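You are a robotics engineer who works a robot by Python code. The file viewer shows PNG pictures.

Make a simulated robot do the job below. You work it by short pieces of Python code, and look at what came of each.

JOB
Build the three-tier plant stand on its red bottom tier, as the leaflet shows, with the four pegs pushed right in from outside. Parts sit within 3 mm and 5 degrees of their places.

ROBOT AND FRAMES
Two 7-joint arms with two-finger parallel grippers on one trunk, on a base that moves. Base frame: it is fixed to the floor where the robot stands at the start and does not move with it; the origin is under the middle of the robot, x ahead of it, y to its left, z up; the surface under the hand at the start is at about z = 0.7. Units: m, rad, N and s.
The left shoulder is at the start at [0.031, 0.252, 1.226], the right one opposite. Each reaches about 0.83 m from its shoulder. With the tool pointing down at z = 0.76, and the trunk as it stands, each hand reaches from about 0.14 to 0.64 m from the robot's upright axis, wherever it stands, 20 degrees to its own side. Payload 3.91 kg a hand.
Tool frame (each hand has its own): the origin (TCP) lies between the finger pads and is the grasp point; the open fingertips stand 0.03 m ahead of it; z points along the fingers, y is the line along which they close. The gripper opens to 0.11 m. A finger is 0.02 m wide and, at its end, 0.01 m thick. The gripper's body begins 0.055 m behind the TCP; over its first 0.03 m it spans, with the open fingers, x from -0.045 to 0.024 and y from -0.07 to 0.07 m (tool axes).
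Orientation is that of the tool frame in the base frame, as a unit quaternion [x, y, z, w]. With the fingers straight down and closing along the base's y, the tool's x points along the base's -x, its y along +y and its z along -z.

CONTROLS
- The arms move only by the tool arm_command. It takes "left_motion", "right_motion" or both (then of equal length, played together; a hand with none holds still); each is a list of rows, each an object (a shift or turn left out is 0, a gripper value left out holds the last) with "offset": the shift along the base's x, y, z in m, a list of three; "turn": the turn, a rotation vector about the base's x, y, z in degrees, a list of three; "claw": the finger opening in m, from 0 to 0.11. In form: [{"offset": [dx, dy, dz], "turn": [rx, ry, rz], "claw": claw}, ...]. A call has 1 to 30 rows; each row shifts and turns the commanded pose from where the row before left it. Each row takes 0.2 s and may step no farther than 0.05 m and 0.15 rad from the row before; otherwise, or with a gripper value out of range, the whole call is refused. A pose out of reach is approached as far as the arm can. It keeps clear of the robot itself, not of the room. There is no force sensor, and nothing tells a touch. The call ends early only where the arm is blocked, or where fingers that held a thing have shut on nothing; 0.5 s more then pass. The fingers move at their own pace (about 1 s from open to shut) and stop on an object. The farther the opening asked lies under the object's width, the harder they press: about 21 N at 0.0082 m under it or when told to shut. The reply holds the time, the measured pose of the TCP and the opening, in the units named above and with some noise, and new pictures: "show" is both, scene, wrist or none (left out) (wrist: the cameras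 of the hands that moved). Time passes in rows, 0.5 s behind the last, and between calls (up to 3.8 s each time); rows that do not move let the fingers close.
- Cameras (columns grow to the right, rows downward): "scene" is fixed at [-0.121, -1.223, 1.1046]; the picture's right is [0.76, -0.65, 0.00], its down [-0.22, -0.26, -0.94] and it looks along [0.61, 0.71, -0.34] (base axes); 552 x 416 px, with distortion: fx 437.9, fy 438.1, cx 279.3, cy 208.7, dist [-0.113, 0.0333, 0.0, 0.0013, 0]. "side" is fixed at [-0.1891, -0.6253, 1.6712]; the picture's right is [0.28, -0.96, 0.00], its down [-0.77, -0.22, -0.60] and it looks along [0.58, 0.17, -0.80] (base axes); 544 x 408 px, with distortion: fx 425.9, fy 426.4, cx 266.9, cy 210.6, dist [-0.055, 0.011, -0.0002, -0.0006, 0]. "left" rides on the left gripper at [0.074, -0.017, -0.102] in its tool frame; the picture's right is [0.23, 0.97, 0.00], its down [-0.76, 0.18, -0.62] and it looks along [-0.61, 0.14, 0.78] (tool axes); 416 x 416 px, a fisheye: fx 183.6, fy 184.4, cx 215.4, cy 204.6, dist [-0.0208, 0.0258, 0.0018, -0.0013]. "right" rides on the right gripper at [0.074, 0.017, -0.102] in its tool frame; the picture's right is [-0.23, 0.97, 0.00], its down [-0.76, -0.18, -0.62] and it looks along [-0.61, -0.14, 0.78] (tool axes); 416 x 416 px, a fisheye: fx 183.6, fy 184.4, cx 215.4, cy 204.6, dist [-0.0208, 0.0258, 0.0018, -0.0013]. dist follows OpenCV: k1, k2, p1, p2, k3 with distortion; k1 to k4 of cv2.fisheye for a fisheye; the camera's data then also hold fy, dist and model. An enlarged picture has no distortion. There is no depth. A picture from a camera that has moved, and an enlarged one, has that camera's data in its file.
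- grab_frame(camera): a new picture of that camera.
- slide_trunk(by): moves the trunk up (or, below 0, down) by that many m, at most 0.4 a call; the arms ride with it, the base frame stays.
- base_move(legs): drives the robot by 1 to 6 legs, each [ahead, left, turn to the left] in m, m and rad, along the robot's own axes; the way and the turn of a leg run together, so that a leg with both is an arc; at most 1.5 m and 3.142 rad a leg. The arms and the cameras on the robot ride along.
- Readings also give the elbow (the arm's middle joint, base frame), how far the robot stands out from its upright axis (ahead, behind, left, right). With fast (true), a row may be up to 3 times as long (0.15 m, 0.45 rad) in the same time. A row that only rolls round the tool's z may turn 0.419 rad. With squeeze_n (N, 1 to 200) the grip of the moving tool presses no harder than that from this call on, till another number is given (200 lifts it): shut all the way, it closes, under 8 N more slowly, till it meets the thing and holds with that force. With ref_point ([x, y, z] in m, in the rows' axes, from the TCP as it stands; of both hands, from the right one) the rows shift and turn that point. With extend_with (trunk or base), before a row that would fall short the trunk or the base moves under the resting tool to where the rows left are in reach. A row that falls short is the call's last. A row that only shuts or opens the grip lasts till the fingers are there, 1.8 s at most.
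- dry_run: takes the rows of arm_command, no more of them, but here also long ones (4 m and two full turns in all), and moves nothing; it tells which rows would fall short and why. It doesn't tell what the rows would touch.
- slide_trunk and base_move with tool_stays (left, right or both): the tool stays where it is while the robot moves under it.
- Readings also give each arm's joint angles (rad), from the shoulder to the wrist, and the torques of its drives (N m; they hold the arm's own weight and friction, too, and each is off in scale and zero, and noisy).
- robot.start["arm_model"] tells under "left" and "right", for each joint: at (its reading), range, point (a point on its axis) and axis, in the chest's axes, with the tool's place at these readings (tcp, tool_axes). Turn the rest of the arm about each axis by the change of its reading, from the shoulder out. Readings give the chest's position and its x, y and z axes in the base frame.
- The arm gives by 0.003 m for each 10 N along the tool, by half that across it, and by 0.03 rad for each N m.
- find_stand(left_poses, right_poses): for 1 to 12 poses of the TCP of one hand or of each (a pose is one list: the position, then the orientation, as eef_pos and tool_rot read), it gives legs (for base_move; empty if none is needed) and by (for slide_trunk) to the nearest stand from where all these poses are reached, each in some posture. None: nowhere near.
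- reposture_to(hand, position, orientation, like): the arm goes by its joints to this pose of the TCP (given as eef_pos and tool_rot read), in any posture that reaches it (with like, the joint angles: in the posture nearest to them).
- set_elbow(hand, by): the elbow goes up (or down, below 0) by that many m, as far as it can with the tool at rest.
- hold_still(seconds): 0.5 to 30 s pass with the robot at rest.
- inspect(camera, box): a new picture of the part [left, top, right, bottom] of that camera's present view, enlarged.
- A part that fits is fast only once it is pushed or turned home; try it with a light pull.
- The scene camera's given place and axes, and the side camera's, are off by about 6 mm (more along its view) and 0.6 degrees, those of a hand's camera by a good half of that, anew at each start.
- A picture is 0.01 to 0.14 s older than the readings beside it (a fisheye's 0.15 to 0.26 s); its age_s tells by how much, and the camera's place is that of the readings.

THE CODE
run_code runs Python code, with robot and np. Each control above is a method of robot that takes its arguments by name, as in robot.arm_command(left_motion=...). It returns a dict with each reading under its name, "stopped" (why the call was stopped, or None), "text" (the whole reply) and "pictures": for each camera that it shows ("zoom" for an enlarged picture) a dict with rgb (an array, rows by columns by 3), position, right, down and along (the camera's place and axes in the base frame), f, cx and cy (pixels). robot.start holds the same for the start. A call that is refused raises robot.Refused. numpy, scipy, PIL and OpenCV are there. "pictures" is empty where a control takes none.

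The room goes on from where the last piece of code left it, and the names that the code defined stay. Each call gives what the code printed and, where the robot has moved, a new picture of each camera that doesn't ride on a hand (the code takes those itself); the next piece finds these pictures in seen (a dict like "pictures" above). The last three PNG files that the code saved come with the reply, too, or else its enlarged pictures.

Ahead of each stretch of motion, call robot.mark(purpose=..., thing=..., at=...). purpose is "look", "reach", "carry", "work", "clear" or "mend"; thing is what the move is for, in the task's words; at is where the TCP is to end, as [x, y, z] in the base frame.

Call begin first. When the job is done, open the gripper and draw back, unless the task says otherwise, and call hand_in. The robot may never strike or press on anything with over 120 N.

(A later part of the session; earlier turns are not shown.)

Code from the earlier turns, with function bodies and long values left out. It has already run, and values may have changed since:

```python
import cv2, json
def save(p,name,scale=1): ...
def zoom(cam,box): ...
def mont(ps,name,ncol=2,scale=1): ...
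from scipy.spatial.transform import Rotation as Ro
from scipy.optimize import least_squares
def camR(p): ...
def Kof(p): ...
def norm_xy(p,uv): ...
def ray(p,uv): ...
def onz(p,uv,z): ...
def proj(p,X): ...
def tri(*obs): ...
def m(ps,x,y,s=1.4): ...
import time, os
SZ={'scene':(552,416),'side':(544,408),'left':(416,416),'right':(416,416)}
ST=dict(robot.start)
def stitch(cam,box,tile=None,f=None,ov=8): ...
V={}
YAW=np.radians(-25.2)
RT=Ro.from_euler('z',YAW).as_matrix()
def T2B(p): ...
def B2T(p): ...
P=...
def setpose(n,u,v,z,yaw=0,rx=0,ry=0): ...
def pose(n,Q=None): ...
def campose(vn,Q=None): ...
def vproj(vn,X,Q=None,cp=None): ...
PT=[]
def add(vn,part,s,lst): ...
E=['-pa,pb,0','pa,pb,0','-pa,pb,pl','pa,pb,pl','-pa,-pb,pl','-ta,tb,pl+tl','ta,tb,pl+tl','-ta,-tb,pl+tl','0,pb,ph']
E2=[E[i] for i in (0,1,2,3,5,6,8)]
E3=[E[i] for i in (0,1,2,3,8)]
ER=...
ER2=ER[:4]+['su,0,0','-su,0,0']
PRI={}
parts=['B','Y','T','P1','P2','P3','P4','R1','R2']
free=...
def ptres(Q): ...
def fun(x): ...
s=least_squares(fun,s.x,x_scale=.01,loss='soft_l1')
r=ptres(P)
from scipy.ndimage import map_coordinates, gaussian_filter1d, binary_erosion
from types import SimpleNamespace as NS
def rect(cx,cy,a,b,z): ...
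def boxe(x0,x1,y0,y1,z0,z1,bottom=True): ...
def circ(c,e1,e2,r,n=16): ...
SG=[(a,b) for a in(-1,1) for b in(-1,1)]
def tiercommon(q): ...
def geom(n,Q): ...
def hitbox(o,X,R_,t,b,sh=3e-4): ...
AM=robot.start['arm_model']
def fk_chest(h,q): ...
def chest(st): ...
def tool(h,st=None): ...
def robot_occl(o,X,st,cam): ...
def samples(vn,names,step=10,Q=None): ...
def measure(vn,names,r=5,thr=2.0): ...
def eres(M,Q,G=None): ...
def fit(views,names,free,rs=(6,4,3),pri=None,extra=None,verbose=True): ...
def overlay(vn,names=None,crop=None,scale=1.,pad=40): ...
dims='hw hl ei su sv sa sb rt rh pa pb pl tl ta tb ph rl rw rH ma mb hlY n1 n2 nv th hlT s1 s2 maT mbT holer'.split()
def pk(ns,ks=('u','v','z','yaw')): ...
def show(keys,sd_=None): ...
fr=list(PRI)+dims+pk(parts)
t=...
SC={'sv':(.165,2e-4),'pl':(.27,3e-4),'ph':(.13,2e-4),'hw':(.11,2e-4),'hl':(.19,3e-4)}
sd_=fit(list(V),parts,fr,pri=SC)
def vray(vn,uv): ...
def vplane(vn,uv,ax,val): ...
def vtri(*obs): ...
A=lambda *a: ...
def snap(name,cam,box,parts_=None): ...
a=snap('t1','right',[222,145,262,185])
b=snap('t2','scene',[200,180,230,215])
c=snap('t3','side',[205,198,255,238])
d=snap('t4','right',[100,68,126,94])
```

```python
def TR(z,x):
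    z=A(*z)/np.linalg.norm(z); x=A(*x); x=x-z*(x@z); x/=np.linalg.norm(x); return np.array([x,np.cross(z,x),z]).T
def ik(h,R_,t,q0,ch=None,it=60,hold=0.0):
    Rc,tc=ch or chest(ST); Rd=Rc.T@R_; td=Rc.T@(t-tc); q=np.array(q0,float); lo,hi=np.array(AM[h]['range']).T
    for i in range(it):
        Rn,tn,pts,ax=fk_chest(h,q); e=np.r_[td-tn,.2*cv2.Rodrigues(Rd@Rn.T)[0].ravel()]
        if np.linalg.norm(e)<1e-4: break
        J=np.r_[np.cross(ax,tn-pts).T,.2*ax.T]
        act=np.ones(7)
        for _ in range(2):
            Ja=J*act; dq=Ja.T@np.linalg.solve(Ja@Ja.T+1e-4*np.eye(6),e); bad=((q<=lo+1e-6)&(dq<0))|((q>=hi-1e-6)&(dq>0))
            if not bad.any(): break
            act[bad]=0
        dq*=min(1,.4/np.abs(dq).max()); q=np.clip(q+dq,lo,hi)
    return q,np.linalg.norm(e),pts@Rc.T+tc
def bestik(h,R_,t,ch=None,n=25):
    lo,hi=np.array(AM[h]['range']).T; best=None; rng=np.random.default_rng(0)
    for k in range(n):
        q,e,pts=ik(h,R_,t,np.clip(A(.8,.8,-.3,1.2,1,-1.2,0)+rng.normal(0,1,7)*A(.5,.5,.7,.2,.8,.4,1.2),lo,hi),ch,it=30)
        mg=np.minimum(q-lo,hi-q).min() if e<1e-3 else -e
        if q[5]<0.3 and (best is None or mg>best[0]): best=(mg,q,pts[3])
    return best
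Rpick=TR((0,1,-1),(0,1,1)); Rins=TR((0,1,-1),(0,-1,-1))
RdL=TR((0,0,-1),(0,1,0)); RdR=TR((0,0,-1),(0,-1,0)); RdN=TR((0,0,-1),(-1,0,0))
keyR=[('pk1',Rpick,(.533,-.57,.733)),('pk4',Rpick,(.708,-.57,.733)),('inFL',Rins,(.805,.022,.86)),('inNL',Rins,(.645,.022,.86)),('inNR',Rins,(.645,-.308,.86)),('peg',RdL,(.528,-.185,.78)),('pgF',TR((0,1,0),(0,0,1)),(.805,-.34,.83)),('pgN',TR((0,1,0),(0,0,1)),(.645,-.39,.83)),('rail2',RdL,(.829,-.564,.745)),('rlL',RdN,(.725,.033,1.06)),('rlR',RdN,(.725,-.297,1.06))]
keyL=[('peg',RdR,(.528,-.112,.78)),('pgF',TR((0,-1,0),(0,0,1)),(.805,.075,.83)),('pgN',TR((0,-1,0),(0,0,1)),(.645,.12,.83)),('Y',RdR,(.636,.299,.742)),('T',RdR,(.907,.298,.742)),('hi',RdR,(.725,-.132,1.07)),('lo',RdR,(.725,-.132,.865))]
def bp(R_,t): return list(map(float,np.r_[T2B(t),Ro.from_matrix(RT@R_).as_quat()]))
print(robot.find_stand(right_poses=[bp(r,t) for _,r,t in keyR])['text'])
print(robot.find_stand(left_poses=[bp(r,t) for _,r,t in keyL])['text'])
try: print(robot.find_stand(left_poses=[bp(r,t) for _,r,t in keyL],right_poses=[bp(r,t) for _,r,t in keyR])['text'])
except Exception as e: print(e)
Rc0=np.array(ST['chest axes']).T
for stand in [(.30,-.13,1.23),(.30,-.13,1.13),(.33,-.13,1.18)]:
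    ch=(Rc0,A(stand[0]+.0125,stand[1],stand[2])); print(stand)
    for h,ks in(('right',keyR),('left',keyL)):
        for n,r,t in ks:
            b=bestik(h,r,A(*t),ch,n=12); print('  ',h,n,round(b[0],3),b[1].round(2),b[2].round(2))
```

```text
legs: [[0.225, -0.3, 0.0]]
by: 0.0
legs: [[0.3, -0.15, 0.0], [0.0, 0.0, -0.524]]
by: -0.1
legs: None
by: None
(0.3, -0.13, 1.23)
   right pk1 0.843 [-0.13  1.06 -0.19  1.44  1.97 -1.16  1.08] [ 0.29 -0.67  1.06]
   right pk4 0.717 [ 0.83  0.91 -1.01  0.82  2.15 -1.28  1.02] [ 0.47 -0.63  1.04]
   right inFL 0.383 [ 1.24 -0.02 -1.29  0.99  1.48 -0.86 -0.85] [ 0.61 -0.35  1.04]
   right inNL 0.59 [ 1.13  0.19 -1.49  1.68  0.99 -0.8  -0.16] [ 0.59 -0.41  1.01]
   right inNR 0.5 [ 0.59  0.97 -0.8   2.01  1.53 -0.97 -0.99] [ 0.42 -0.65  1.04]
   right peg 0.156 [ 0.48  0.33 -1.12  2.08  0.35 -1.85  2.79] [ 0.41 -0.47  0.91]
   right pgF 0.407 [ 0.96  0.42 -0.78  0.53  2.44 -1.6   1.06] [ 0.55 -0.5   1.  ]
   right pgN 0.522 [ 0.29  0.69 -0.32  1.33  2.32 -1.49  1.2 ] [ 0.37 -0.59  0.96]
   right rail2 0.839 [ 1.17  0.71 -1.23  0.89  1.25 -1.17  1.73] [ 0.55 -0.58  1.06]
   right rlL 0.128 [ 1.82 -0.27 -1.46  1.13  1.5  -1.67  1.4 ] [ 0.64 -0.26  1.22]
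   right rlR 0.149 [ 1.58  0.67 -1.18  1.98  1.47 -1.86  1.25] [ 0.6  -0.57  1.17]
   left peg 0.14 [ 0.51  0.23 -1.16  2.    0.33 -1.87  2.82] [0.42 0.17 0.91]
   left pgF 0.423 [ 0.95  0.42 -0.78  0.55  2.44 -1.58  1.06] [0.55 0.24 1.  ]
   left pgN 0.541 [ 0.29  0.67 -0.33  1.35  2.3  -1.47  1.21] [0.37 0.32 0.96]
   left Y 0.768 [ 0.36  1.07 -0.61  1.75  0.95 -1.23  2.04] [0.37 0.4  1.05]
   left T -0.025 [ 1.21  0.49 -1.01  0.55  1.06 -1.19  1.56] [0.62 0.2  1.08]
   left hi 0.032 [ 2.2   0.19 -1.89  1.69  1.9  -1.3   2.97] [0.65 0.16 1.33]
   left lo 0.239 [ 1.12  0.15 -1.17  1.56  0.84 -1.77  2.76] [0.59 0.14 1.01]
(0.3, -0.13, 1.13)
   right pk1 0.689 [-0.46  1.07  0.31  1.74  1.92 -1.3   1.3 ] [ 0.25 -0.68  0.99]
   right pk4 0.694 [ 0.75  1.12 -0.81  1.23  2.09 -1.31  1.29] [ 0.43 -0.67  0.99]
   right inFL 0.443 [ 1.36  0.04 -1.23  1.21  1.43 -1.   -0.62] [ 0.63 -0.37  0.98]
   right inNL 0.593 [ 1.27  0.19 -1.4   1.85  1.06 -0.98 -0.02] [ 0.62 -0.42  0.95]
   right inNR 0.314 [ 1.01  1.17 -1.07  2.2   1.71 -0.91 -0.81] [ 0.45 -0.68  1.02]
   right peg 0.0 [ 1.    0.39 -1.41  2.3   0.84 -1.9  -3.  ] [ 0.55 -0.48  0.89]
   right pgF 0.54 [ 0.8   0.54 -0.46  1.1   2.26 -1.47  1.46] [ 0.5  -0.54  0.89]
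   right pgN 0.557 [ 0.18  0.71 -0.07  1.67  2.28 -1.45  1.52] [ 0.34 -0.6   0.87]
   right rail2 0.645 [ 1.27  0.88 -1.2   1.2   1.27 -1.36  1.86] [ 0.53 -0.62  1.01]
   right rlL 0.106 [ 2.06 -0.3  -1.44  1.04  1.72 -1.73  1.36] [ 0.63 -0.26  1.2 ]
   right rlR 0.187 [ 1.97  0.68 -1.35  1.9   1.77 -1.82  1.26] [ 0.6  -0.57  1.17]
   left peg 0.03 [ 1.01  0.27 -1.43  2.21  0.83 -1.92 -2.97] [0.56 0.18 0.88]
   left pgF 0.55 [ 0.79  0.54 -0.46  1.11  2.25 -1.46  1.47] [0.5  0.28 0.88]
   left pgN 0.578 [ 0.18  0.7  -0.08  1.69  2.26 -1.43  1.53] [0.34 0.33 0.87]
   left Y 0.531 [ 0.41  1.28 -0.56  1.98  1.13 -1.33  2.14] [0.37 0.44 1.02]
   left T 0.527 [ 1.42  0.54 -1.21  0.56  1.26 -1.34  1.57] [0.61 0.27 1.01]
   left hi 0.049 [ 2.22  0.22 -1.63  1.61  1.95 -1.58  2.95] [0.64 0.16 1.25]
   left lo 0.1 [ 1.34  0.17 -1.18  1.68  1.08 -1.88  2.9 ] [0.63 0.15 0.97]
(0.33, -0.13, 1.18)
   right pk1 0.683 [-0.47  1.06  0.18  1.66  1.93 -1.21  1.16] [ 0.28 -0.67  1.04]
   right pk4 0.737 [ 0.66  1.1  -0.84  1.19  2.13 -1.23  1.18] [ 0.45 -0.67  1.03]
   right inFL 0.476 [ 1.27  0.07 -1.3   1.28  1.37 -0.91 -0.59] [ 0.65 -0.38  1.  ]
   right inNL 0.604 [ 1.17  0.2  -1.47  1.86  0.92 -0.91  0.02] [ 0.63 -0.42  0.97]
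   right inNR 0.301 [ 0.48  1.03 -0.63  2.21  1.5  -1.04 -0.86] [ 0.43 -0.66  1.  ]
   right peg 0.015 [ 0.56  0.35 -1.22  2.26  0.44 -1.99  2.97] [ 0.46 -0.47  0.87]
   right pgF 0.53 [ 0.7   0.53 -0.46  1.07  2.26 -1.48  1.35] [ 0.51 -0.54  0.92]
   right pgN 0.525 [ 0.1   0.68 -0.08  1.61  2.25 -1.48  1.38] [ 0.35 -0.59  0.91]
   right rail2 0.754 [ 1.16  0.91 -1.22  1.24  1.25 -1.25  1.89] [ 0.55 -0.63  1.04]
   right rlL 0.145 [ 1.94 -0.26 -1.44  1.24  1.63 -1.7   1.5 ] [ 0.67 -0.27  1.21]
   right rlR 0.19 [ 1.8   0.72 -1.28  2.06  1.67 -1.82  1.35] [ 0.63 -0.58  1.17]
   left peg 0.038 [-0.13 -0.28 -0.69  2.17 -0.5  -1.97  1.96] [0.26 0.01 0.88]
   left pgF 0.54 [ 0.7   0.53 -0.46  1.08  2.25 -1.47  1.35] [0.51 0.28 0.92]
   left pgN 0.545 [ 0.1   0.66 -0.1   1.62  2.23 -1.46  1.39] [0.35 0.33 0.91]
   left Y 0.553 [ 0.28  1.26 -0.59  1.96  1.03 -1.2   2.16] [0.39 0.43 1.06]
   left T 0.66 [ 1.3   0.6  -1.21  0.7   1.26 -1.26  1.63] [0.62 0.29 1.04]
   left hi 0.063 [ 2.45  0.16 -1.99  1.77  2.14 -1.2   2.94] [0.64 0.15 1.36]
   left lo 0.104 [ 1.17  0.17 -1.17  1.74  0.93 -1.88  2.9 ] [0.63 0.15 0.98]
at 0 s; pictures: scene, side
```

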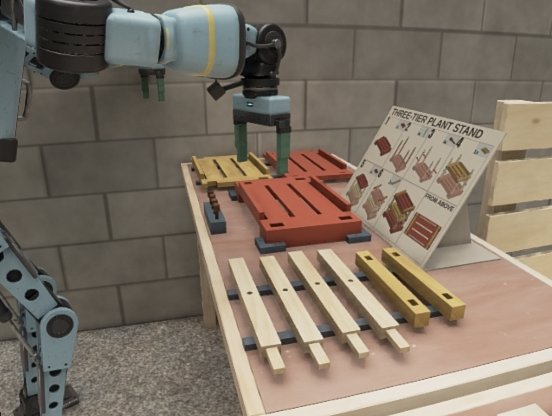

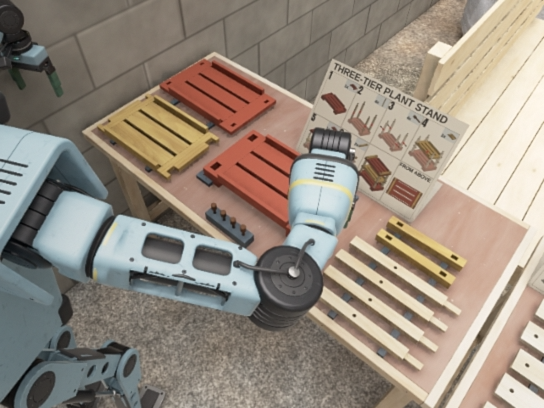

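```python
CMD={}
def upd(r):
    ST.update({k:v for k,v in r.items() if k!='pictures'})
    if r.get('stopped'): print('STOPPED:',r['stopped'])
def mark(p,thing,t): robot.mark(purpose=p,thing=thing,at=[round(float(x),4) for x in T2B(t)])
th=np.radians(-25.35); d=T2B((.285,-.13,0))[:2]
Vm=np.array([[np.sin(th),-(1-np.cos(th))],[1-np.cos(th),np.sin(th)]])/th
leg=np.linalg.solve(Vm,d); print(d,leg)
mark('reach','first post',(.708,-.567,.734))
r=robot.base_move(legs=[[float(leg[0]),float(leg[1]),float(th)]]); upd(r); print(r['text'])
print(tool('left'),tool('right'),chest(ST))
```

```text
[ 0.2025 -0.239 ] [ 0.2521 -0.1903]
time_s: 2.1
left_eef_pos: [0.798, -0.2588, 0.978]
left_tool_rot: [0.216, 0.976, 0.001, -0.001]
left_finger_gap: 0.1101
left_joint angles: [1.197, 0.387, -0.628, 1.415, 0.805, -2.011, 0.557]
left_joint torques: [17.61, 2.54, 3.93, 3.56, -0.26, -0.11, 0.01]
left_elbow: [0.6231, -0.028, 1.0584]
right_eef_pos: [0.3017, -0.9206, 0.9225]
right_tool_rot: [0.217, 0.976, 0.001, -0.001]
right_finger_gap: 0.1099
right_joint angles: [0.424, 1.281, -0.195, 1.571, 1.285, -1.539, 0.056]
right_joint torques: [10.38, 14.45, 7.13, 2.36, 0.0, -0.2, 0.12]
right_elbow: [0.0257, -0.7809, 1.1324]
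trunk travel left (down, up): [-0.479, 0.035]
robot x, y, heading: [0.2002, -0.2277, -0.438]
stands out: [0.606, 0.28, 0.439, 0.652]
chest position: [0.2105, -0.2373, 1.2314]
chest axes: [[0.874, -0.4068, -0.2657], [0.4223, 0.9065, 0.0012], [0.2403, -0.1132, 0.9641]]
(array([[-1.    , -0.0042, -0.0024],
       [-0.0042,  1.    ,  0.0015],
       [ 0.0024,  0.0015, -1.    ]]), array([0.8322, 0.1056, 0.978 ])) (array([[-1.    , -0.0023, -0.0024],
       [-0.0023,  1.    ,  0.0015],
       [ 0.0024,  0.0015, -1.    ]]), array([ 0.665 , -0.7045,  0.9225])) (array([[ 0.964 , -0.0039,  0.2656],
       [ 0.004 ,  1.    , -0.0001],
       [-0.2657,  0.0012,  0.9641]]), array([ 0.2915, -0.1251,  1.2314]))
at 2 s; pictures: scene, side
```

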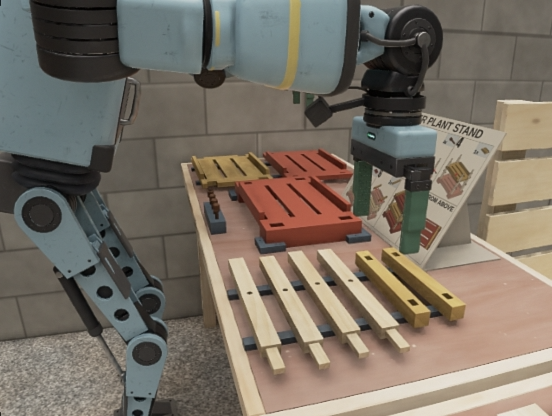

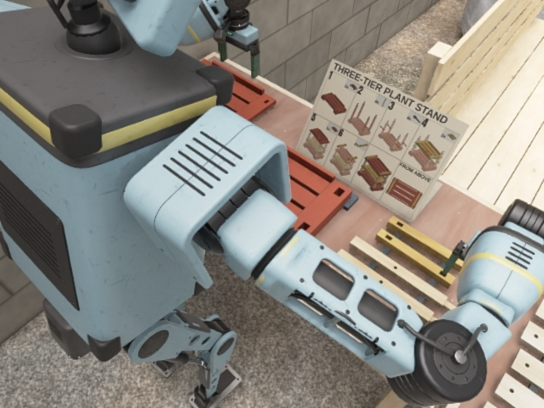

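```python
CUR=list(parts)
def view(name,cam,box,**kw):
    if cam in('left','right'): kw.setdefault('f',700)
    V[name]=stitch(cam,box,**kw); V[name]['parts']=list(CUR)
    if cam in('left','right'): vnoise(name)
    return V[name]
def vnoise(name):
    for k in range(6): P['%s.%d'%(name,k)]=0.; PRI['%s.%d'%(name,k)]=(0,.0004 if k<3 else .001)
def vk(vs): return ['%s.%d'%(v,k) for v in vs if v+'.0' in P for k in range(6)]
CAMK=vk(list(SZ))
for k in('t1','t2','t3','t4'): V.pop(k,None)
vnoise('r0');vnoise('l0')
view('r1','right',[170,70,400,235]); view('l1','left',[25,25,370,230])
for vn in('r0','r1','l0','l1'):
    v=V[vn];R_,t=tool(v['cam'],v['st']); print(vn,(B2T(v['position'])-t)@R_,Ro.from_matrix(R_.T@RT.T@camR(v)).as_rotvec())
CAL=['sc0','sd0','r0','l0','r1','l1']
fr=CAMK+vk(CAL)+dims+pk(parts); sd_=fit(CAL,parts,fr,rs=(10,6,4,3),pri=SC); show(fr,sd_)
save(overlay('r1',crop=True,scale=1500),'a.png');save(overlay('l1',crop=True,scale=1600),'b.png')
print(ST['right_tool_rot'],ST['right_eef_pos'])
```

```text
r0 [ 0.0734  0.0173 -0.1008] [-0.478  -0.6019  1.7237]
r1 [ 0.0739  0.0167 -0.099 ] [-0.4823 -0.6039  1.7223]
l0 [ 0.0732 -0.0169 -0.1016] [-0.5684 -0.4493  1.2872]
l1 [ 0.0743 -0.0171 -0.1005] [-0.5683 -0.4483  1.2876]
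{'sc0': (996, 0.2), 'sd0': (884, 0.13), 'r0': (455, 0.18), 'l0': (187, 0.19), 'r1': (447, 0.19), 'l1': (162, 0.86)}
scene.0=-8.7(1.2), scene.1=-1.4(1.8), scene.2=10.6(1.3), scene.3=4.9(0.4), scene.4=10.4(1.3), scene.5=2.9(0.7), side.0=-7.5(1.3), side.1=0.4(1.4), side.2=-2.5(1.7), side.3=-0.8(0.7), side.4=6.1(1.1), side.5=0.1(1.1), left.0=-3.5(1.4), left.1=-1.9(1.4), left.2=-1.8(1.9), left.3=-2.9(1.4), left.4=-4.0(1.2), left.5=-6.4(1.3), right.0=1.1(1.1), right.1=-2.2(1.2), right.2=-8.5(1.7), right.3=4.6(1.1), right.4=2.6(1.2), right.5=-3.6(1.3), r0.0=0.3(0.3), r0.1=-0.9(0.4), r0.2=-0.2(0.3), r0.3=-0.5(0.8), r0.4=-0.9(0.8), r0.5=-2.6(0.7), l0.0=-0.3(0.4), l0.1=0.3(0.4), l0.2=-0.1(0.4), l0.3=0.4(0.9), l0.4=0.2(0.9), l0.5=-0.6(0.8), r1.0=-0.0(0.3), r1.1=1.0(0.4), r1.2=0.2(0.3), r1.3=0.9(0.8), r1.4=1.0(0.8), r1.5=3.0(0.7), l1.0=0.1(0.4), l1.1=-0.5(0.4), l1.2=0.0(0.4), l1.3=-0.9(0.8), l1.4=-0.5(0.9), l1.5=0.9(0.8), hw=110.1(0.1), hl=190.1(0.2), ei=128.0(0.2), su=80.3(0.1), sv=165.1(0.1), sa=15.0(0.1), sb=10.8(0.1), rt=11.3(0.1), rh=18.0(0.1), pa=14.0(0.0), pb=9.8(0.1), pl=270.2(0.2), tl=42.1(0.1), ta=7.7(0.0), tb=4.3(0.1), ph=130.1(0.1), rl=110.0(0.1), rw=12.7(0.1), rH=25.0(0.1), ma=8.8(0.1), mb=5.9(0.1), hlY=174.6(0.2), n1=65.0(0.2), n2=95.5(0.3), nv=154.2(0.2), th=15.0(0.2), hlT=184.0(0.3), s1=25.9(0.1), s2=38.4(0.1), maT=9.0(0.4), mbT=5.7(0.3), holer=4.6(0.0), B.u=721.6(1.2), B.v=-133.2(1.2), B.z=747.5(1.9), B.yaw=-5.7(1.5), Y.u=634.1(1.6), Y.v=297.6(1.3), Y.z=729.4(1.9), Y.yaw=10.9(1.5), T.u=905.3(1.7), T.v=296.4(1.5), T.z=729.1(1.9), T.yaw=-24.1(1.6), P1.u=529.0(1.0), P1.v=-407.5(1.1), P1.z=724.3(1.9), P1.yaw=-7.1(1.4), P2.u=587.2(1.0), P2.v=-413.9(1.1), P2.z=724.2(1.9), P2.yaw=-7.1(1.4), P3.u=645.6(1.1), P3.v=-408.3(1.2), P3.z=724.2(1.9), P3.yaw=-7.2(1.4), P4.u=703.8(1.1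), P4.v=-414.8(1.2), P4.z=724.2(1.9), P4.yaw=-7.1(1.5), R1.u=763.8(1.1), R1.v=-565.3(1.3), R1.z=739.9(1.9), R1.yaw=1547.0(1.6), R2.u=824.1(1.1), R2.v=-565.8(1.3), R2.z=739.9(1.9), R2.yaw=1581.8(1.7)
[0.217, 0.976, 0.001, -0.001] [0.3017, -0.9206, 0.9225]
at 2 s; pictures: a.png, b.png
```

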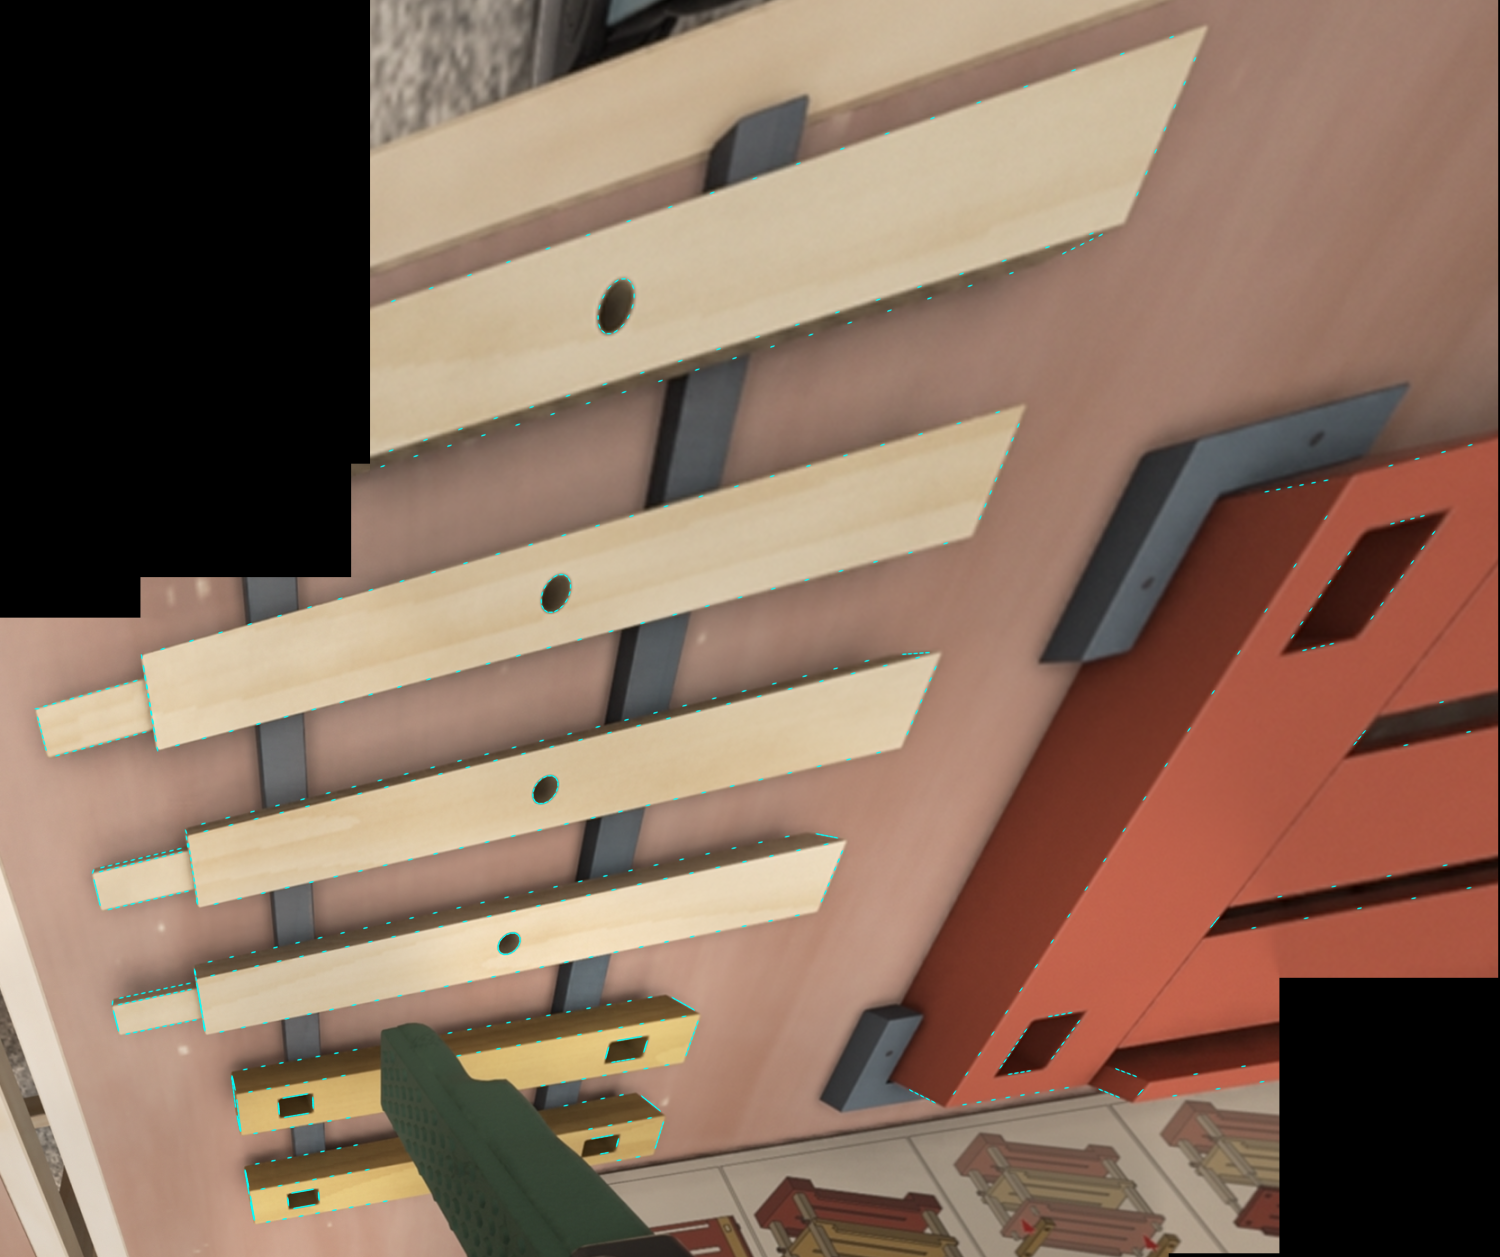

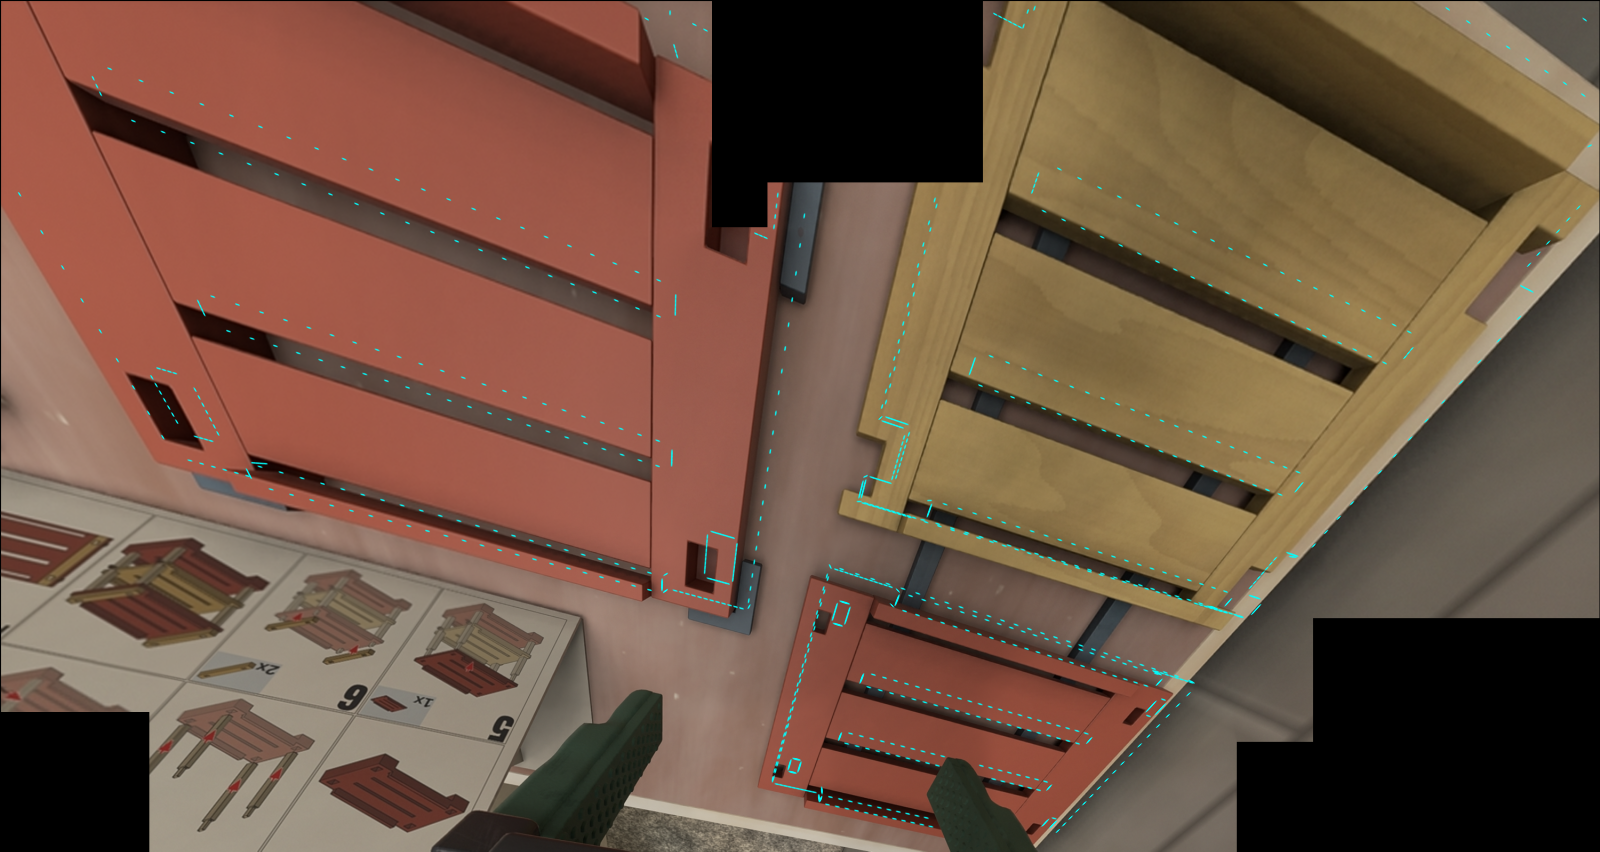

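```python
EPOCH=1
for vn in V: V[vn]['ep']=1 if vn in('r1','l1') else 0
for k in('u','v','yaw'): P['O0.'+k]=0.; PRI['O0.'+k]=(0,.015)
def campose(vn,Q=None):
    Q=Q or P; v=V[vn]; c=v['cam']
    if '_R' not in v: v['_R']=RT.T@camR(v); v['_t']=B2T(v['position'])
    d=np.array([Q['%s.%d'%(c,k)] for k in range(6)])
    R_=v['_R']@cv2.Rodrigues(d[3:])[0]; t=v['_t']+v['_R']@d[:3]
    if vn+'.0' in Q:
        d=np.array([Q['%s.%d'%(vn,k)] for k in range(6)]); R_=cv2.Rodrigues(d[3:])[0]@R_; t=t+d[:3]
    for ep in range(v['ep'],EPOCH):
        dR=cv2.Rodrigues(A(0,0,Q['O%d.yaw'%ep]))[0]; c0=A(.28,-.125,0); R_=dR@R_; t=c0+dR@(t-c0)+A(Q['O%d.u'%ep],Q['O%d.v'%ep],0)
    return R_,t
def view(name,cam,box,**kw):
    if cam in('left','right'): kw.setdefault('f',700)
    V[name]=stitch(cam,box,**kw); V[name]['parts']=list(CUR); V[name]['ep']=EPOCH if cam in('left','right') else 0
    if cam in('left','right'): vnoise(name)
    return V[name]
C0=CAL[:4]; fit(C0,parts,CAMK+vk(C0)+dims+pk(parts),pri=SC)
vnoise('r1');vnoise('l1')
OK_=['O0.u','O0.v','O0.yaw']
fit(['r1','l1'],parts,OK_,rs=(30,30,20,12,8)); show(OK_)
fr=OK_+CAMK+vk(CAL)+dims+pk(parts); sd_=fit(CAL,parts,fr,rs=(10,6,4,3),pri=SC); show(fr,sd_)
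save(overlay('l1',crop=True,scale=1600),'b.png')
```

```text
{'sc0': (995, 0.19), 'sd0': (884, 0.13), 'r0': (442, 0.14), 'l0': (170, 0.14)}
{'r1': (303, 1.43), 'l1': (225, 1.77)}
O0.u=0.0, O0.v=0.0, O0.yaw=0.0
{'sc0': (999, 0.2), 'sd0': (883, 0.13), 'r0': (443, 0.16), 'l0': (176, 0.17), 'r1': (443, 0.18), 'l1': (163, 1.08)}
O0.u=0.1(0.9), O0.v=-1.7(1.0), O0.yaw=-2.9(0.9), scene.0=-3.2(2.2), scene.1=-0.6(1.8), scene.2=14.1(2.1), scene.3=5.1(0.4), scene.4=8.0(1.6), scene.5=1.9(0.8), side.0=-4.1(1.8), side.1=-1.7(1.6), side.2=1.4(2.4), side.3=-0.9(0.8), side.4=4.3(1.3), side.5=-1.8(1.4), left.0=-3.8(1.6), left.1=-0.6(1.5), left.2=1.6(2.4), left.3=-2.2(1.4), left.4=-5.0(1.4), left.5=-7.6(1.5), right.0=1.0(1.5), right.1=-0.3(1.4), right.2=-4.7(2.3), right.3=4.5(1.1), right.4=3.5(1.3), right.5=-4.4(1.5), r0.0=0.4(0.4), r0.1=-0.3(0.4), r0.2=-0.2(0.3), r0.3=-0.3(0.8), r0.4=-1.1(0.8), r0.5=-1.2(0.8), l0.0=-0.4(0.4), l0.1=0.2(0.4), l0.2=-0.1(0.4), l0.3=0.5(0.9), l0.4=0.9(0.9), l0.5=0.1(0.8), r1.0=-0.3(0.4), r1.1=0.5(0.4), r1.2=0.2(0.3), r1.3=0.8(0.8), r1.4=1.3(0.8), r1.5=1.7(0.8), l1.0=0.3(0.4), l1.1=-0.5(0.4), l1.2=0.1(0.4), l1.3=-1.5(0.8), l1.4=-1.0(0.9), l1.5=0.1(0.8), hw=110.0(0.1), hl=190.0(0.2), ei=128.0(0.2), su=80.3(0.1), sv=165.1(0.1), sa=15.0(0.1), sb=10.8(0.1), rt=11.3(0.1), rh=18.0(0.1), pa=14.0(0.0), pb=9.8(0.1), pl=270.1(0.2), tl=42.0(0.1), ta=7.7(0.0), tb=4.3(0.1), ph=130.0(0.1), rl=110.0(0.1), rw=12.7(0.1), rH=25.0(0.1), ma=8.8(0.1), mb=5.9(0.1), hlY=174.6(0.2), n1=64.9(0.2), n2=95.4(0.3), nv=154.1(0.2), th=15.0(0.2), hlT=183.9(0.3), s1=25.9(0.1), s2=38.3(0.1), maT=9.0(0.4), mbT=5.9(0.3), holer=4.6(0.0), B.u=725.1(1.9), B.v=-134.7(1.5), B.z=745.9(2.0), B.yaw=-6.2(1.8), Y.u=637.7(2.3), Y.v=296.3(1.5), Y.z=727.7(2.0), Y.yaw=10.2(1.9), T.u=908.6(2.3), T.v=294.6(1.6),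 T.z=727.6(2.0), T.yaw=-24.5(2.0), P1.u=532.4(1.8), P1.v=-408.7(1.4), P1.z=722.6(2.0), P1.yaw=-7.4(1.8), P2.u=590.7(1.8), P2.v=-415.1(1.4), P2.z=722.6(2.0), P2.yaw=-7.4(1.8), P3.u=649.0(1.8), P3.v=-409.5(1.5), P3.z=722.6(2.0), P3.yaw=-7.5(1.8), P4.u=707.1(1.8), P4.v=-416.0(1.5), P4.z=722.6(2.0), P4.yaw=-7.5(1.8), R1.u=767.1(1.8), R1.v=-566.5(1.5), R1.z=738.3(2.0), R1.yaw=1546.7(2.0), R2.u=827.3(1.9), R2.v=-567.0(1.5), R2.z=738.3(2.0), R2.yaw=1581.5(2.0)
at 2 s; pictures: b.png
```

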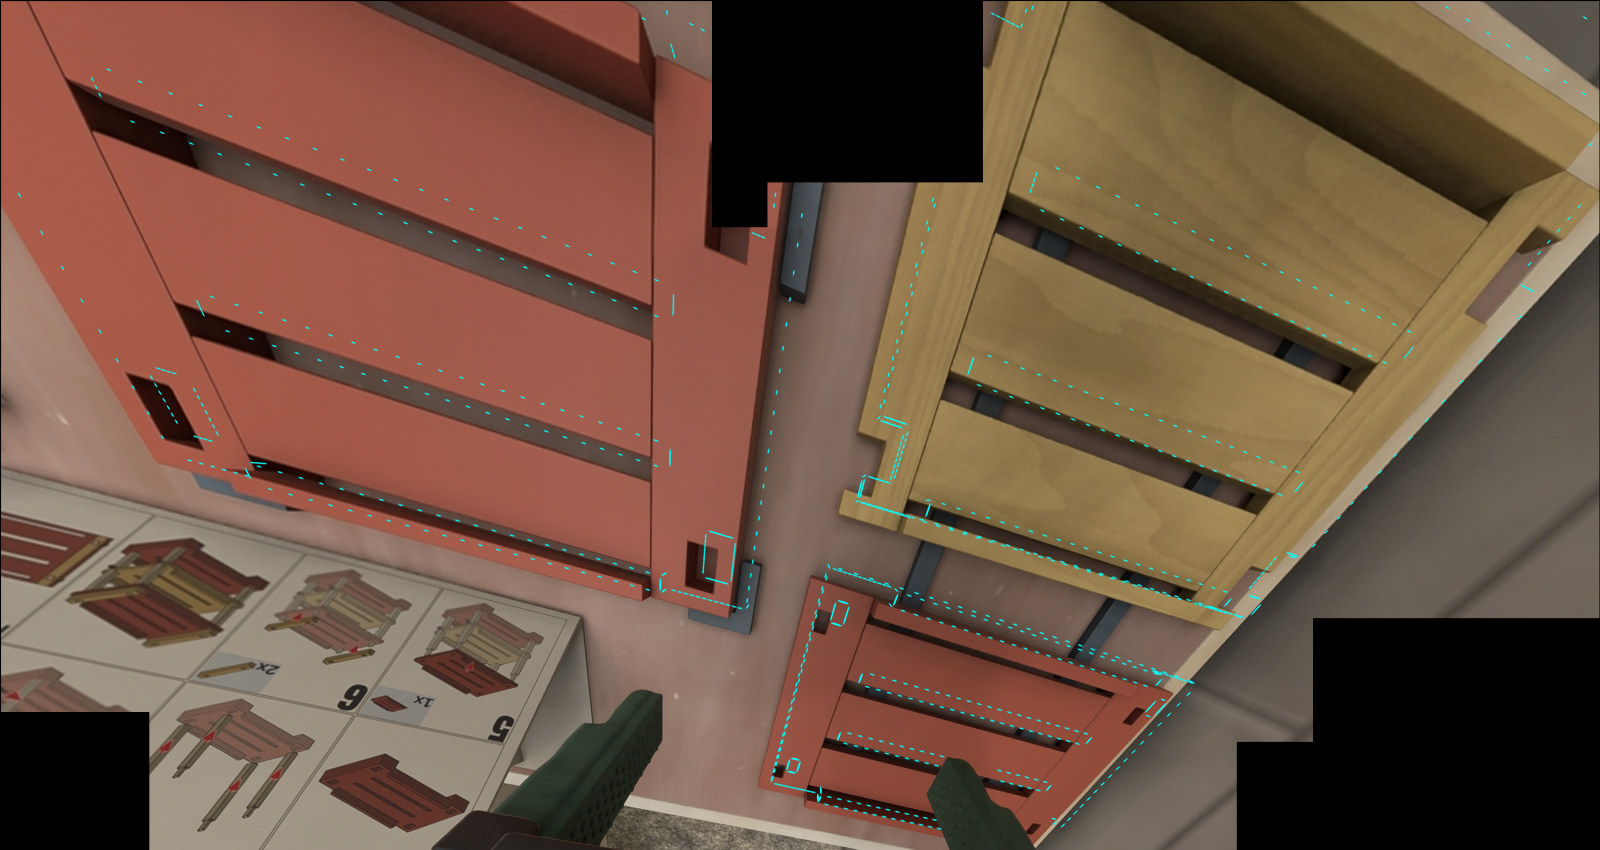

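```python
import itertools
def gradim(vn,sig):
    v=V[vn]; g=cv2.GaussianBlur(v['rgb'].astype(np.float32),(0,0),sig)
    return cv2.Sobel(g,cv2.CV_32F,1,0)/8,cv2.Sobel(g,cv2.CV_32F,0,1)/8
def coarse(views,names,keys,rngs,sig=2.5):
    S={vn:samples(vn,names) for vn in views}; Gr={vn:gradim(vn,sig) for vn in views}; Ge={n:geom(n,P)[0] for n in names}; best=(-1,None)
    for ds in itertools.product(*rngs):
        Q={**P,**{k:P[k]+d for k,d in zip(keys,ds)}}; sc_=0
        for vn in views:
            cp=campose(vn,Q); H,W=V[vn]['rgb'].shape[:2]
            for n,(idx,ts,uv,tg,ln) in S[vn].items():
                e=Ge[n][idx]; R_,t=pose(n,Q); p=np.rint(vproj(vn,(e[:,0]+(e[:,1]-e[:,0])*ts[:,None])@R_.T+t,Q,cp)).astype(int); x=p[:,0].clip(0,W-1);y=p[:,1].clip(0,H-1)
                sc_+=np.minimum(np.linalg.norm(Gr[vn][0][y,x]*-tg[:,1:]+Gr[vn][1][y,x]*tg[:,:1],axis=1),25/sig).sum()
        if sc_>best[0]: best=(sc_,ds)
    for k,d in zip(keys,best[1]): P[k]+=float(d)
    return best
for k in OK_: P[k]=0.
fit(C0,parts,CAMK+vk(C0)+dims+pk(parts),pri=SC)
for vn in('l1','r1'):
    vnoise(vn); g=np.arange(-.016,.0161,.001); print(coarse([vn],parts,[vn+'.0',vn+'.1'],[g,g]))
    fit([vn],parts,vk([vn]),rs=(10,6,4),pri={k:(0,.05) for k in vk([vn])}); show(vk([vn]))
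sd_=fit(CAL,parts,fr,rs=(4,4,3),pri=SC); show(fr,sd_)
save(overlay('l1',crop=True,scale=1200),'b.png')
```

```text
{'sc0': (996, 0.19), 'sd0': (884, 0.13), 'r0': (442, 0.15), 'l0': (170, 0.14)}
(np.float64(2457.8891973566824), (np.float64(-0.011999999999999997), np.float64(0.012000000000000025)))
{'l1': (508, 0.57)}
l1.0=-9.1, l1.1=11.8, l1.2=0.2, l1.3=1.2, l1.4=1.2, l1.5=12.7
(np.float64(3577.074545194147), (np.float64(1.3877787807814457e-17), np.float64(0.005000000000000018)))
{'r1': (441, 0.23)}
r1.0=1.9, r1.1=3.7, r1.2=0.7, r1.3=2.1, r1.4=4.0, r1.5=6.4
{'sc0': (996, 0.19), 'sd0': (884, 0.15), 'r0': (433, 0.2), 'l0': (141, 0.28), 'r1': (438, 0.23), 'l1': (504, 0.34)}
O0.u=6.1(0.9), O0.v=-2.4(1.0), O0.yaw=-12.2(0.8), scene.0=-2.1(2.2), scene.1=0.4(1.8), scene.2=14.2(2.1), scene.3=5.3(0.4), scene.4=6.7(1.6), scene.5=1.3(0.8), side.0=-1.4(1.8), side.1=0.1(1.6), side.2=1.7(2.4), side.3=-0.3(0.7), side.4=2.3(1.2), side.5=-2.8(1.4), left.0=0.3(1.5), left.1=0.4(1.5), left.2=1.5(2.4), left.3=2.5(1.0), left.4=-4.3(1.3), left.5=-6.3(1.5), right.0=-1.4(1.5), right.1=-0.0(1.4), right.2=-3.8(2.3), right.3=4.4(1.1), right.4=1.6(1.3), right.5=-2.0(1.5), r0.0=-0.6(0.4), r0.1=0.7(0.4), r0.2=-0.1(0.3), r0.3=0.1(0.8), r0.4=-0.1(0.8), r0.5=3.1(0.8), l0.0=0.7(0.4), l0.1=-0.7(0.4), l0.2=0.1(0.4), l0.3=-1.8(0.9), l0.4=-0.9(0.8), l0.5=-0.4(0.8), r1.0=0.3(0.4), r1.1=-0.9(0.4), r1.2=0.2(0.3), r1.3=0.0(0.8), r1.4=0.5(0.8), r1.5=-2.9(0.8), l1.0=-0.3(0.4), l1.1=0.9(0.4), l1.2=-0.1(0.4), l1.3=1.3(0.8), l1.4=0.1(0.9), l1.5=0.6(0.8), hw=110.0(0.1), hl=190.0(0.2), ei=128.1(0.2), su=80.2(0.1), sv=165.2(0.1), sa=15.0(0.1), sb=10.9(0.1), rt=11.4(0.1), rh=18.1(0.1), pa=14.0(0.0), pb=9.8(0.1), pl=269.9(0.2), tl=42.0(0.1), ta=7.7(0.0), tb=4.3(0.1), ph=129.9(0.1), rl=109.9(0.1), rw=12.7(0.1), rH=25.0(0.1),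 ma=8.8(0.1), mb=5.9(0.1), hlY=175.1(0.2), n1=65.0(0.1), n2=95.5(0.2), nv=154.5(0.2), th=15.1(0.2), hlT=184.1(0.2), s1=25.7(0.1), s2=38.5(0.1), maT=9.0(0.2), mbT=6.0(0.3), holer=4.6(0.0), B.u=730.4(1.9), B.v=-140.4(1.5), B.z=745.5(2.0), B.yaw=-14.8(1.8), Y.u=646.6(2.2), Y.v=292.1(1.5), Y.z=727.1(2.0), Y.yaw=2.5(1.8), T.u=917.5(2.3), T.v=288.2(1.6), T.z=727.1(2.0), T.yaw=-32.3(1.8), P1.u=535.7(1.8), P1.v=-412.8(1.4), P1.z=722.3(2.0), P1.yaw=-15.4(1.8), P2.u=593.8(1.8), P2.v=-419.6(1.4), P2.z=722.2(2.0), P2.yaw=-15.3(1.8), P3.u=652.0(1.8), P3.v=-414.5(1.4), P3.z=722.2(2.0), P3.yaw=-15.4(1.8), P4.u=710.1(1.8), P4.v=-421.4(1.4), P4.z=722.2(2.0), P4.yaw=-15.4(1.8), R1.u=768.8(1.8), R1.v=-572.2(1.5), R1.z=737.9(2.0), R1.yaw=1538.7(1.9), R2.u=829.0(1.8), R2.v=-573.1(1.5), R2.z=737.9(2.0), R2.yaw=1573.6(2.0)
at 2 s; pictures: b.png
```

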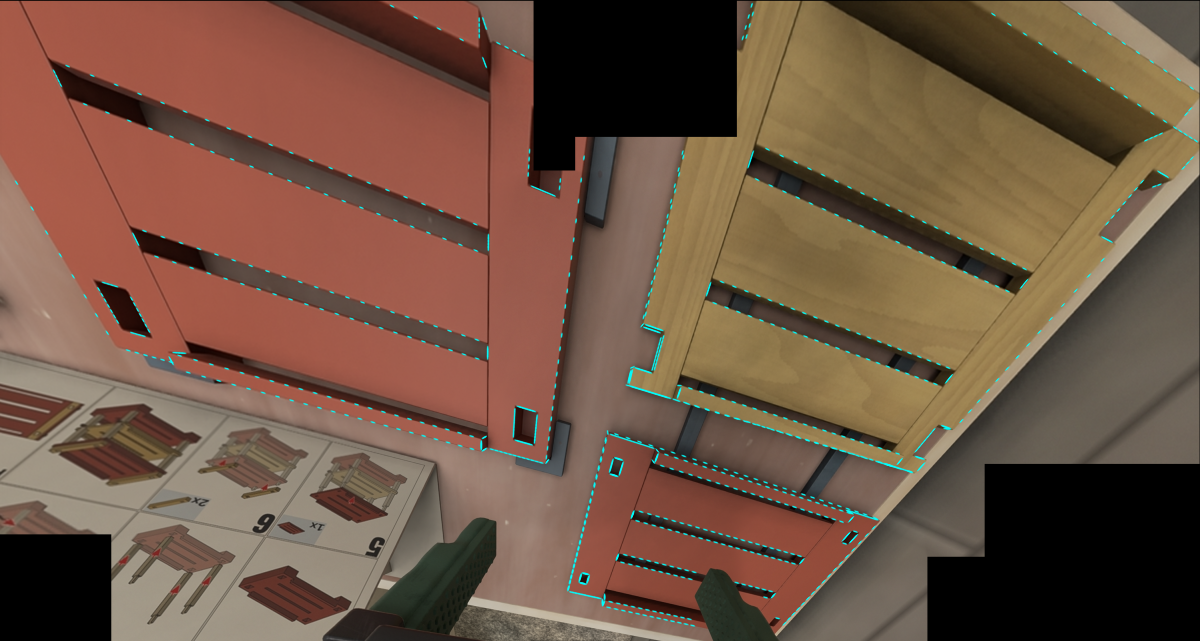

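```python
for cam,b1,b2 in[('right',[200,100,240,140],[130,40,330,240]),('scene',[280,260,350,313],[100,100,500,400])]:
    a=zoom(cam,b1); b=zoom(cam,b2); print(a['f'],b['f'])
    for o in(0,.5):
        s=a['f']/b['f']; Aa=np.array([[s,0,a['cx']-o-s*(b['cx']-o)],[0,s,a['cy']-o-s*(b['cy']-o)]])
        w=cv2.warpAffine(b['rgb'].mean(2).astype(np.float32),Aa,a['rgb'].shape[1::-1],flags=cv2.INTER_CUBIC); g=cv2.GaussianBlur(a['rgb'].mean(2).astype(np.float32),(0,0),s*.5)
        print(cam,o,cv2.findTransformECC(g,w,np.eye(2,3,dtype=np.float32),cv2.MOTION_TRANSLATION,(3,100,1e-6),None,1)[1][:,2])
```

```text
1495.8 232.8
right 0 [-2.3717 -2.5419]
right 0.5 [0.3143 0.2297]
3392.2 578.3
scene 0 [-3.1797 -2.8677]
scene 0.5 [-0.7534 -0.4284]
at 2 s; pictures: 146_zoom.png, 147_zoom.png, 148_zoom.png
```

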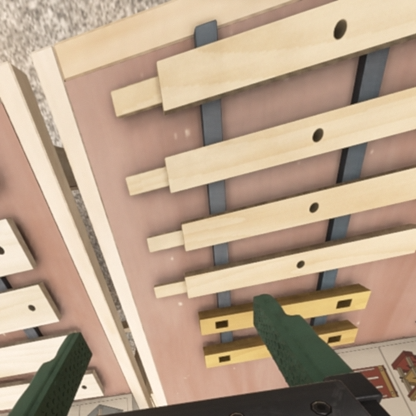

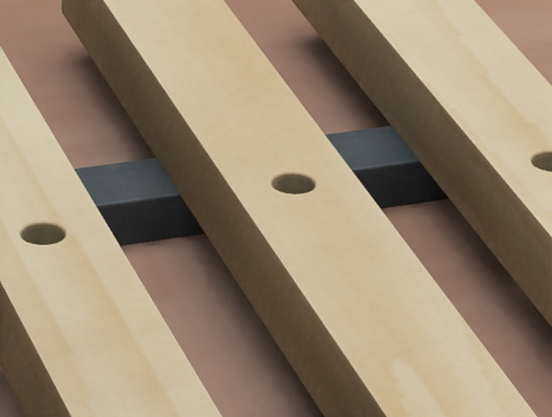

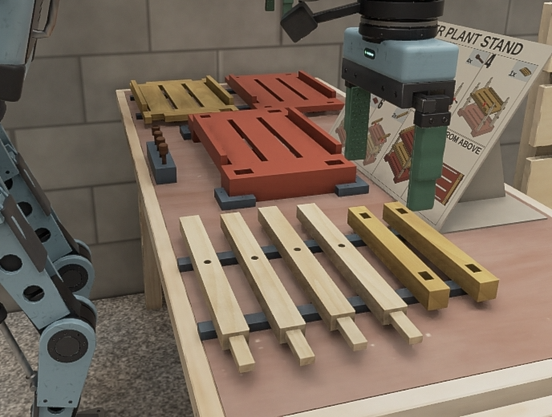

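```python
def zoom(cam,box):
    z=dict(robot.inspect(camera=cam,box=list(map(float,box)))['pictures']['zoom']); z['cx']-=.5; z['cy']-=.5; return z
for vn,o in(('sc0',.5),('sd0',.5),('r0',.7),('l0',.7)): V[vn]['cx']-=o; V[vn]['cy']-=o
view('r1','right',[165,65,385,225],tile=(64,64)); view('l1','left',[45,35,350,205],tile=(64,64))
for vn in('l1','r1'): fit([vn],parts,vk([vn]),rs=(10,6,4),pri={k:(0,.05) for k in vk([vn])}); show(vk([vn]))
sd_=fit(CAL,parts,fr,rs=(4,4,3),pri=SC); show(fr,sd_)
save(overlay('l1',crop=True,scale=1200),'b.png')
```

```text
{'l1': (459, 0.36)}
l1.0=-0.6, l1.1=0.8, l1.2=-0.3, l1.3=1.0, l1.4=-0.1, l1.5=0.7
{'r1': (424, 0.2)}
r1.0=0.6, r1.1=-1.2, r1.2=0.3, r1.3=-0.2, r1.4=2.4, r1.5=-2.3
{'sc0': (995, 0.19), 'sd0': (884, 0.15), 'r0': (435, 0.19), 'l0': (140, 0.33), 'r1': (423, 0.26), 'l1': (458, 0.34)}
O0.u=6.2(0.9), O0.v=-2.4(1.0), O0.yaw=-12.6(0.9), scene.0=-1.9(2.2), scene.1=0.5(1.8), scene.2=14.3(2.1), scene.3=5.6(0.4), scene.4=6.7(1.6), scene.5=1.2(0.8), side.0=-1.1(1.8), side.1=-0.1(1.6), side.2=1.8(2.4), side.3=-0.1(0.7), side.4=2.1(1.2), side.5=-2.6(1.4), left.0=-0.1(1.5), left.1=0.5(1.5), left.2=1.9(2.4), left.3=2.6(1.1), left.4=-4.9(1.3), left.5=-6.0(1.5), right.0=-1.7(1.5), right.1=0.0(1.4), right.2=-3.5(2.3), right.3=4.6(1.1), right.4=1.3(1.3), right.5=-2.2(1.5), r0.0=-0.6(0.4), r0.1=0.6(0.4), r0.2=-0.3(0.3), r0.3=0.3(0.8), r0.4=-0.1(0.8), r0.5=3.0(0.8), l0.0=0.6(0.4), l0.1=-0.7(0.4), l0.2=0.1(0.4), l0.3=-1.8(0.9), l0.4=-0.9(0.8), l0.5=-0.5(0.8), r1.0=0.3(0.4), r1.1=-0.9(0.4), r1.2=0.3(0.3), r1.3=-0.2(0.8), r1.4=0.6(0.8), r1.5=-2.7(0.8), l1.0=-0.3(0.4), l1.1=0.9(0.4), l1.2=-0.1(0.4), l1.3=1.3(0.8), l1.4=0.1(0.9), l1.5=0.6(0.8), hw=110.0(0.1), hl=190.0(0.2), ei=128.3(0.2), su=80.2(0.1), sv=165.2(0.1), sa=15.0(0.1), sb=10.9(0.1), rt=11.4(0.1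), rh=18.1(0.1), pa=14.0(0.0), pb=9.8(0.1), pl=269.9(0.2), tl=42.0(0.1), ta=7.7(0.0), tb=4.3(0.1), ph=129.9(0.1), rl=109.9(0.1), rw=12.7(0.1), rH=25.0(0.1), ma=8.8(0.1), mb=5.9(0.1), hlY=175.2(0.2), n1=65.0(0.1), n2=95.6(0.2), nv=154.5(0.2), th=15.0(0.2), hlT=184.3(0.2), s1=25.7(0.1), s2=38.5(0.1), maT=9.0(0.3), mbT=5.8(0.3), holer=4.6(0.0), B.u=730.9(1.9), B.v=-140.6(1.5), B.z=745.4(2.0), B.yaw=-15.2(1.8), Y.u=647.3(2.2), Y.v=292.1(1.5), Y.z=727.0(2.0), Y.yaw=1.8(1.8), T.u=918.2(2.3), T.v=287.8(1.6), T.z=727.1(2.0), T.yaw=-33.4(1.9), P1.u=536.1(1.8), P1.v=-413.0(1.4), P1.z=722.2(2.0), P1.yaw=-15.9(1.8), P2.u=594.1(1.8), P2.v=-419.8(1.4), P2.z=722.1(2.0), P2.yaw=-16.0(1.8), P3.u=652.4(1.8), P3.v=-414.7(1.4), P3.z=722.1(2.0), P3.yaw=-15.9(1.8), P4.u=710.5(1.8), P4.v=-421.6(1.4), P4.z=722.1(2.0), P4.yaw=-15.9(1.8), R1.u=769.1(1.8), R1.v=-572.4(1.5), R1.z=737.8(2.0), R1.yaw=1538.3(1.9), R2.u=829.3(1.8), R2.v=-573.3(1.5), R2.z=737.8(2.0), R2.yaw=1573.1(2.0)
at 2 s; pictures: b.png
```

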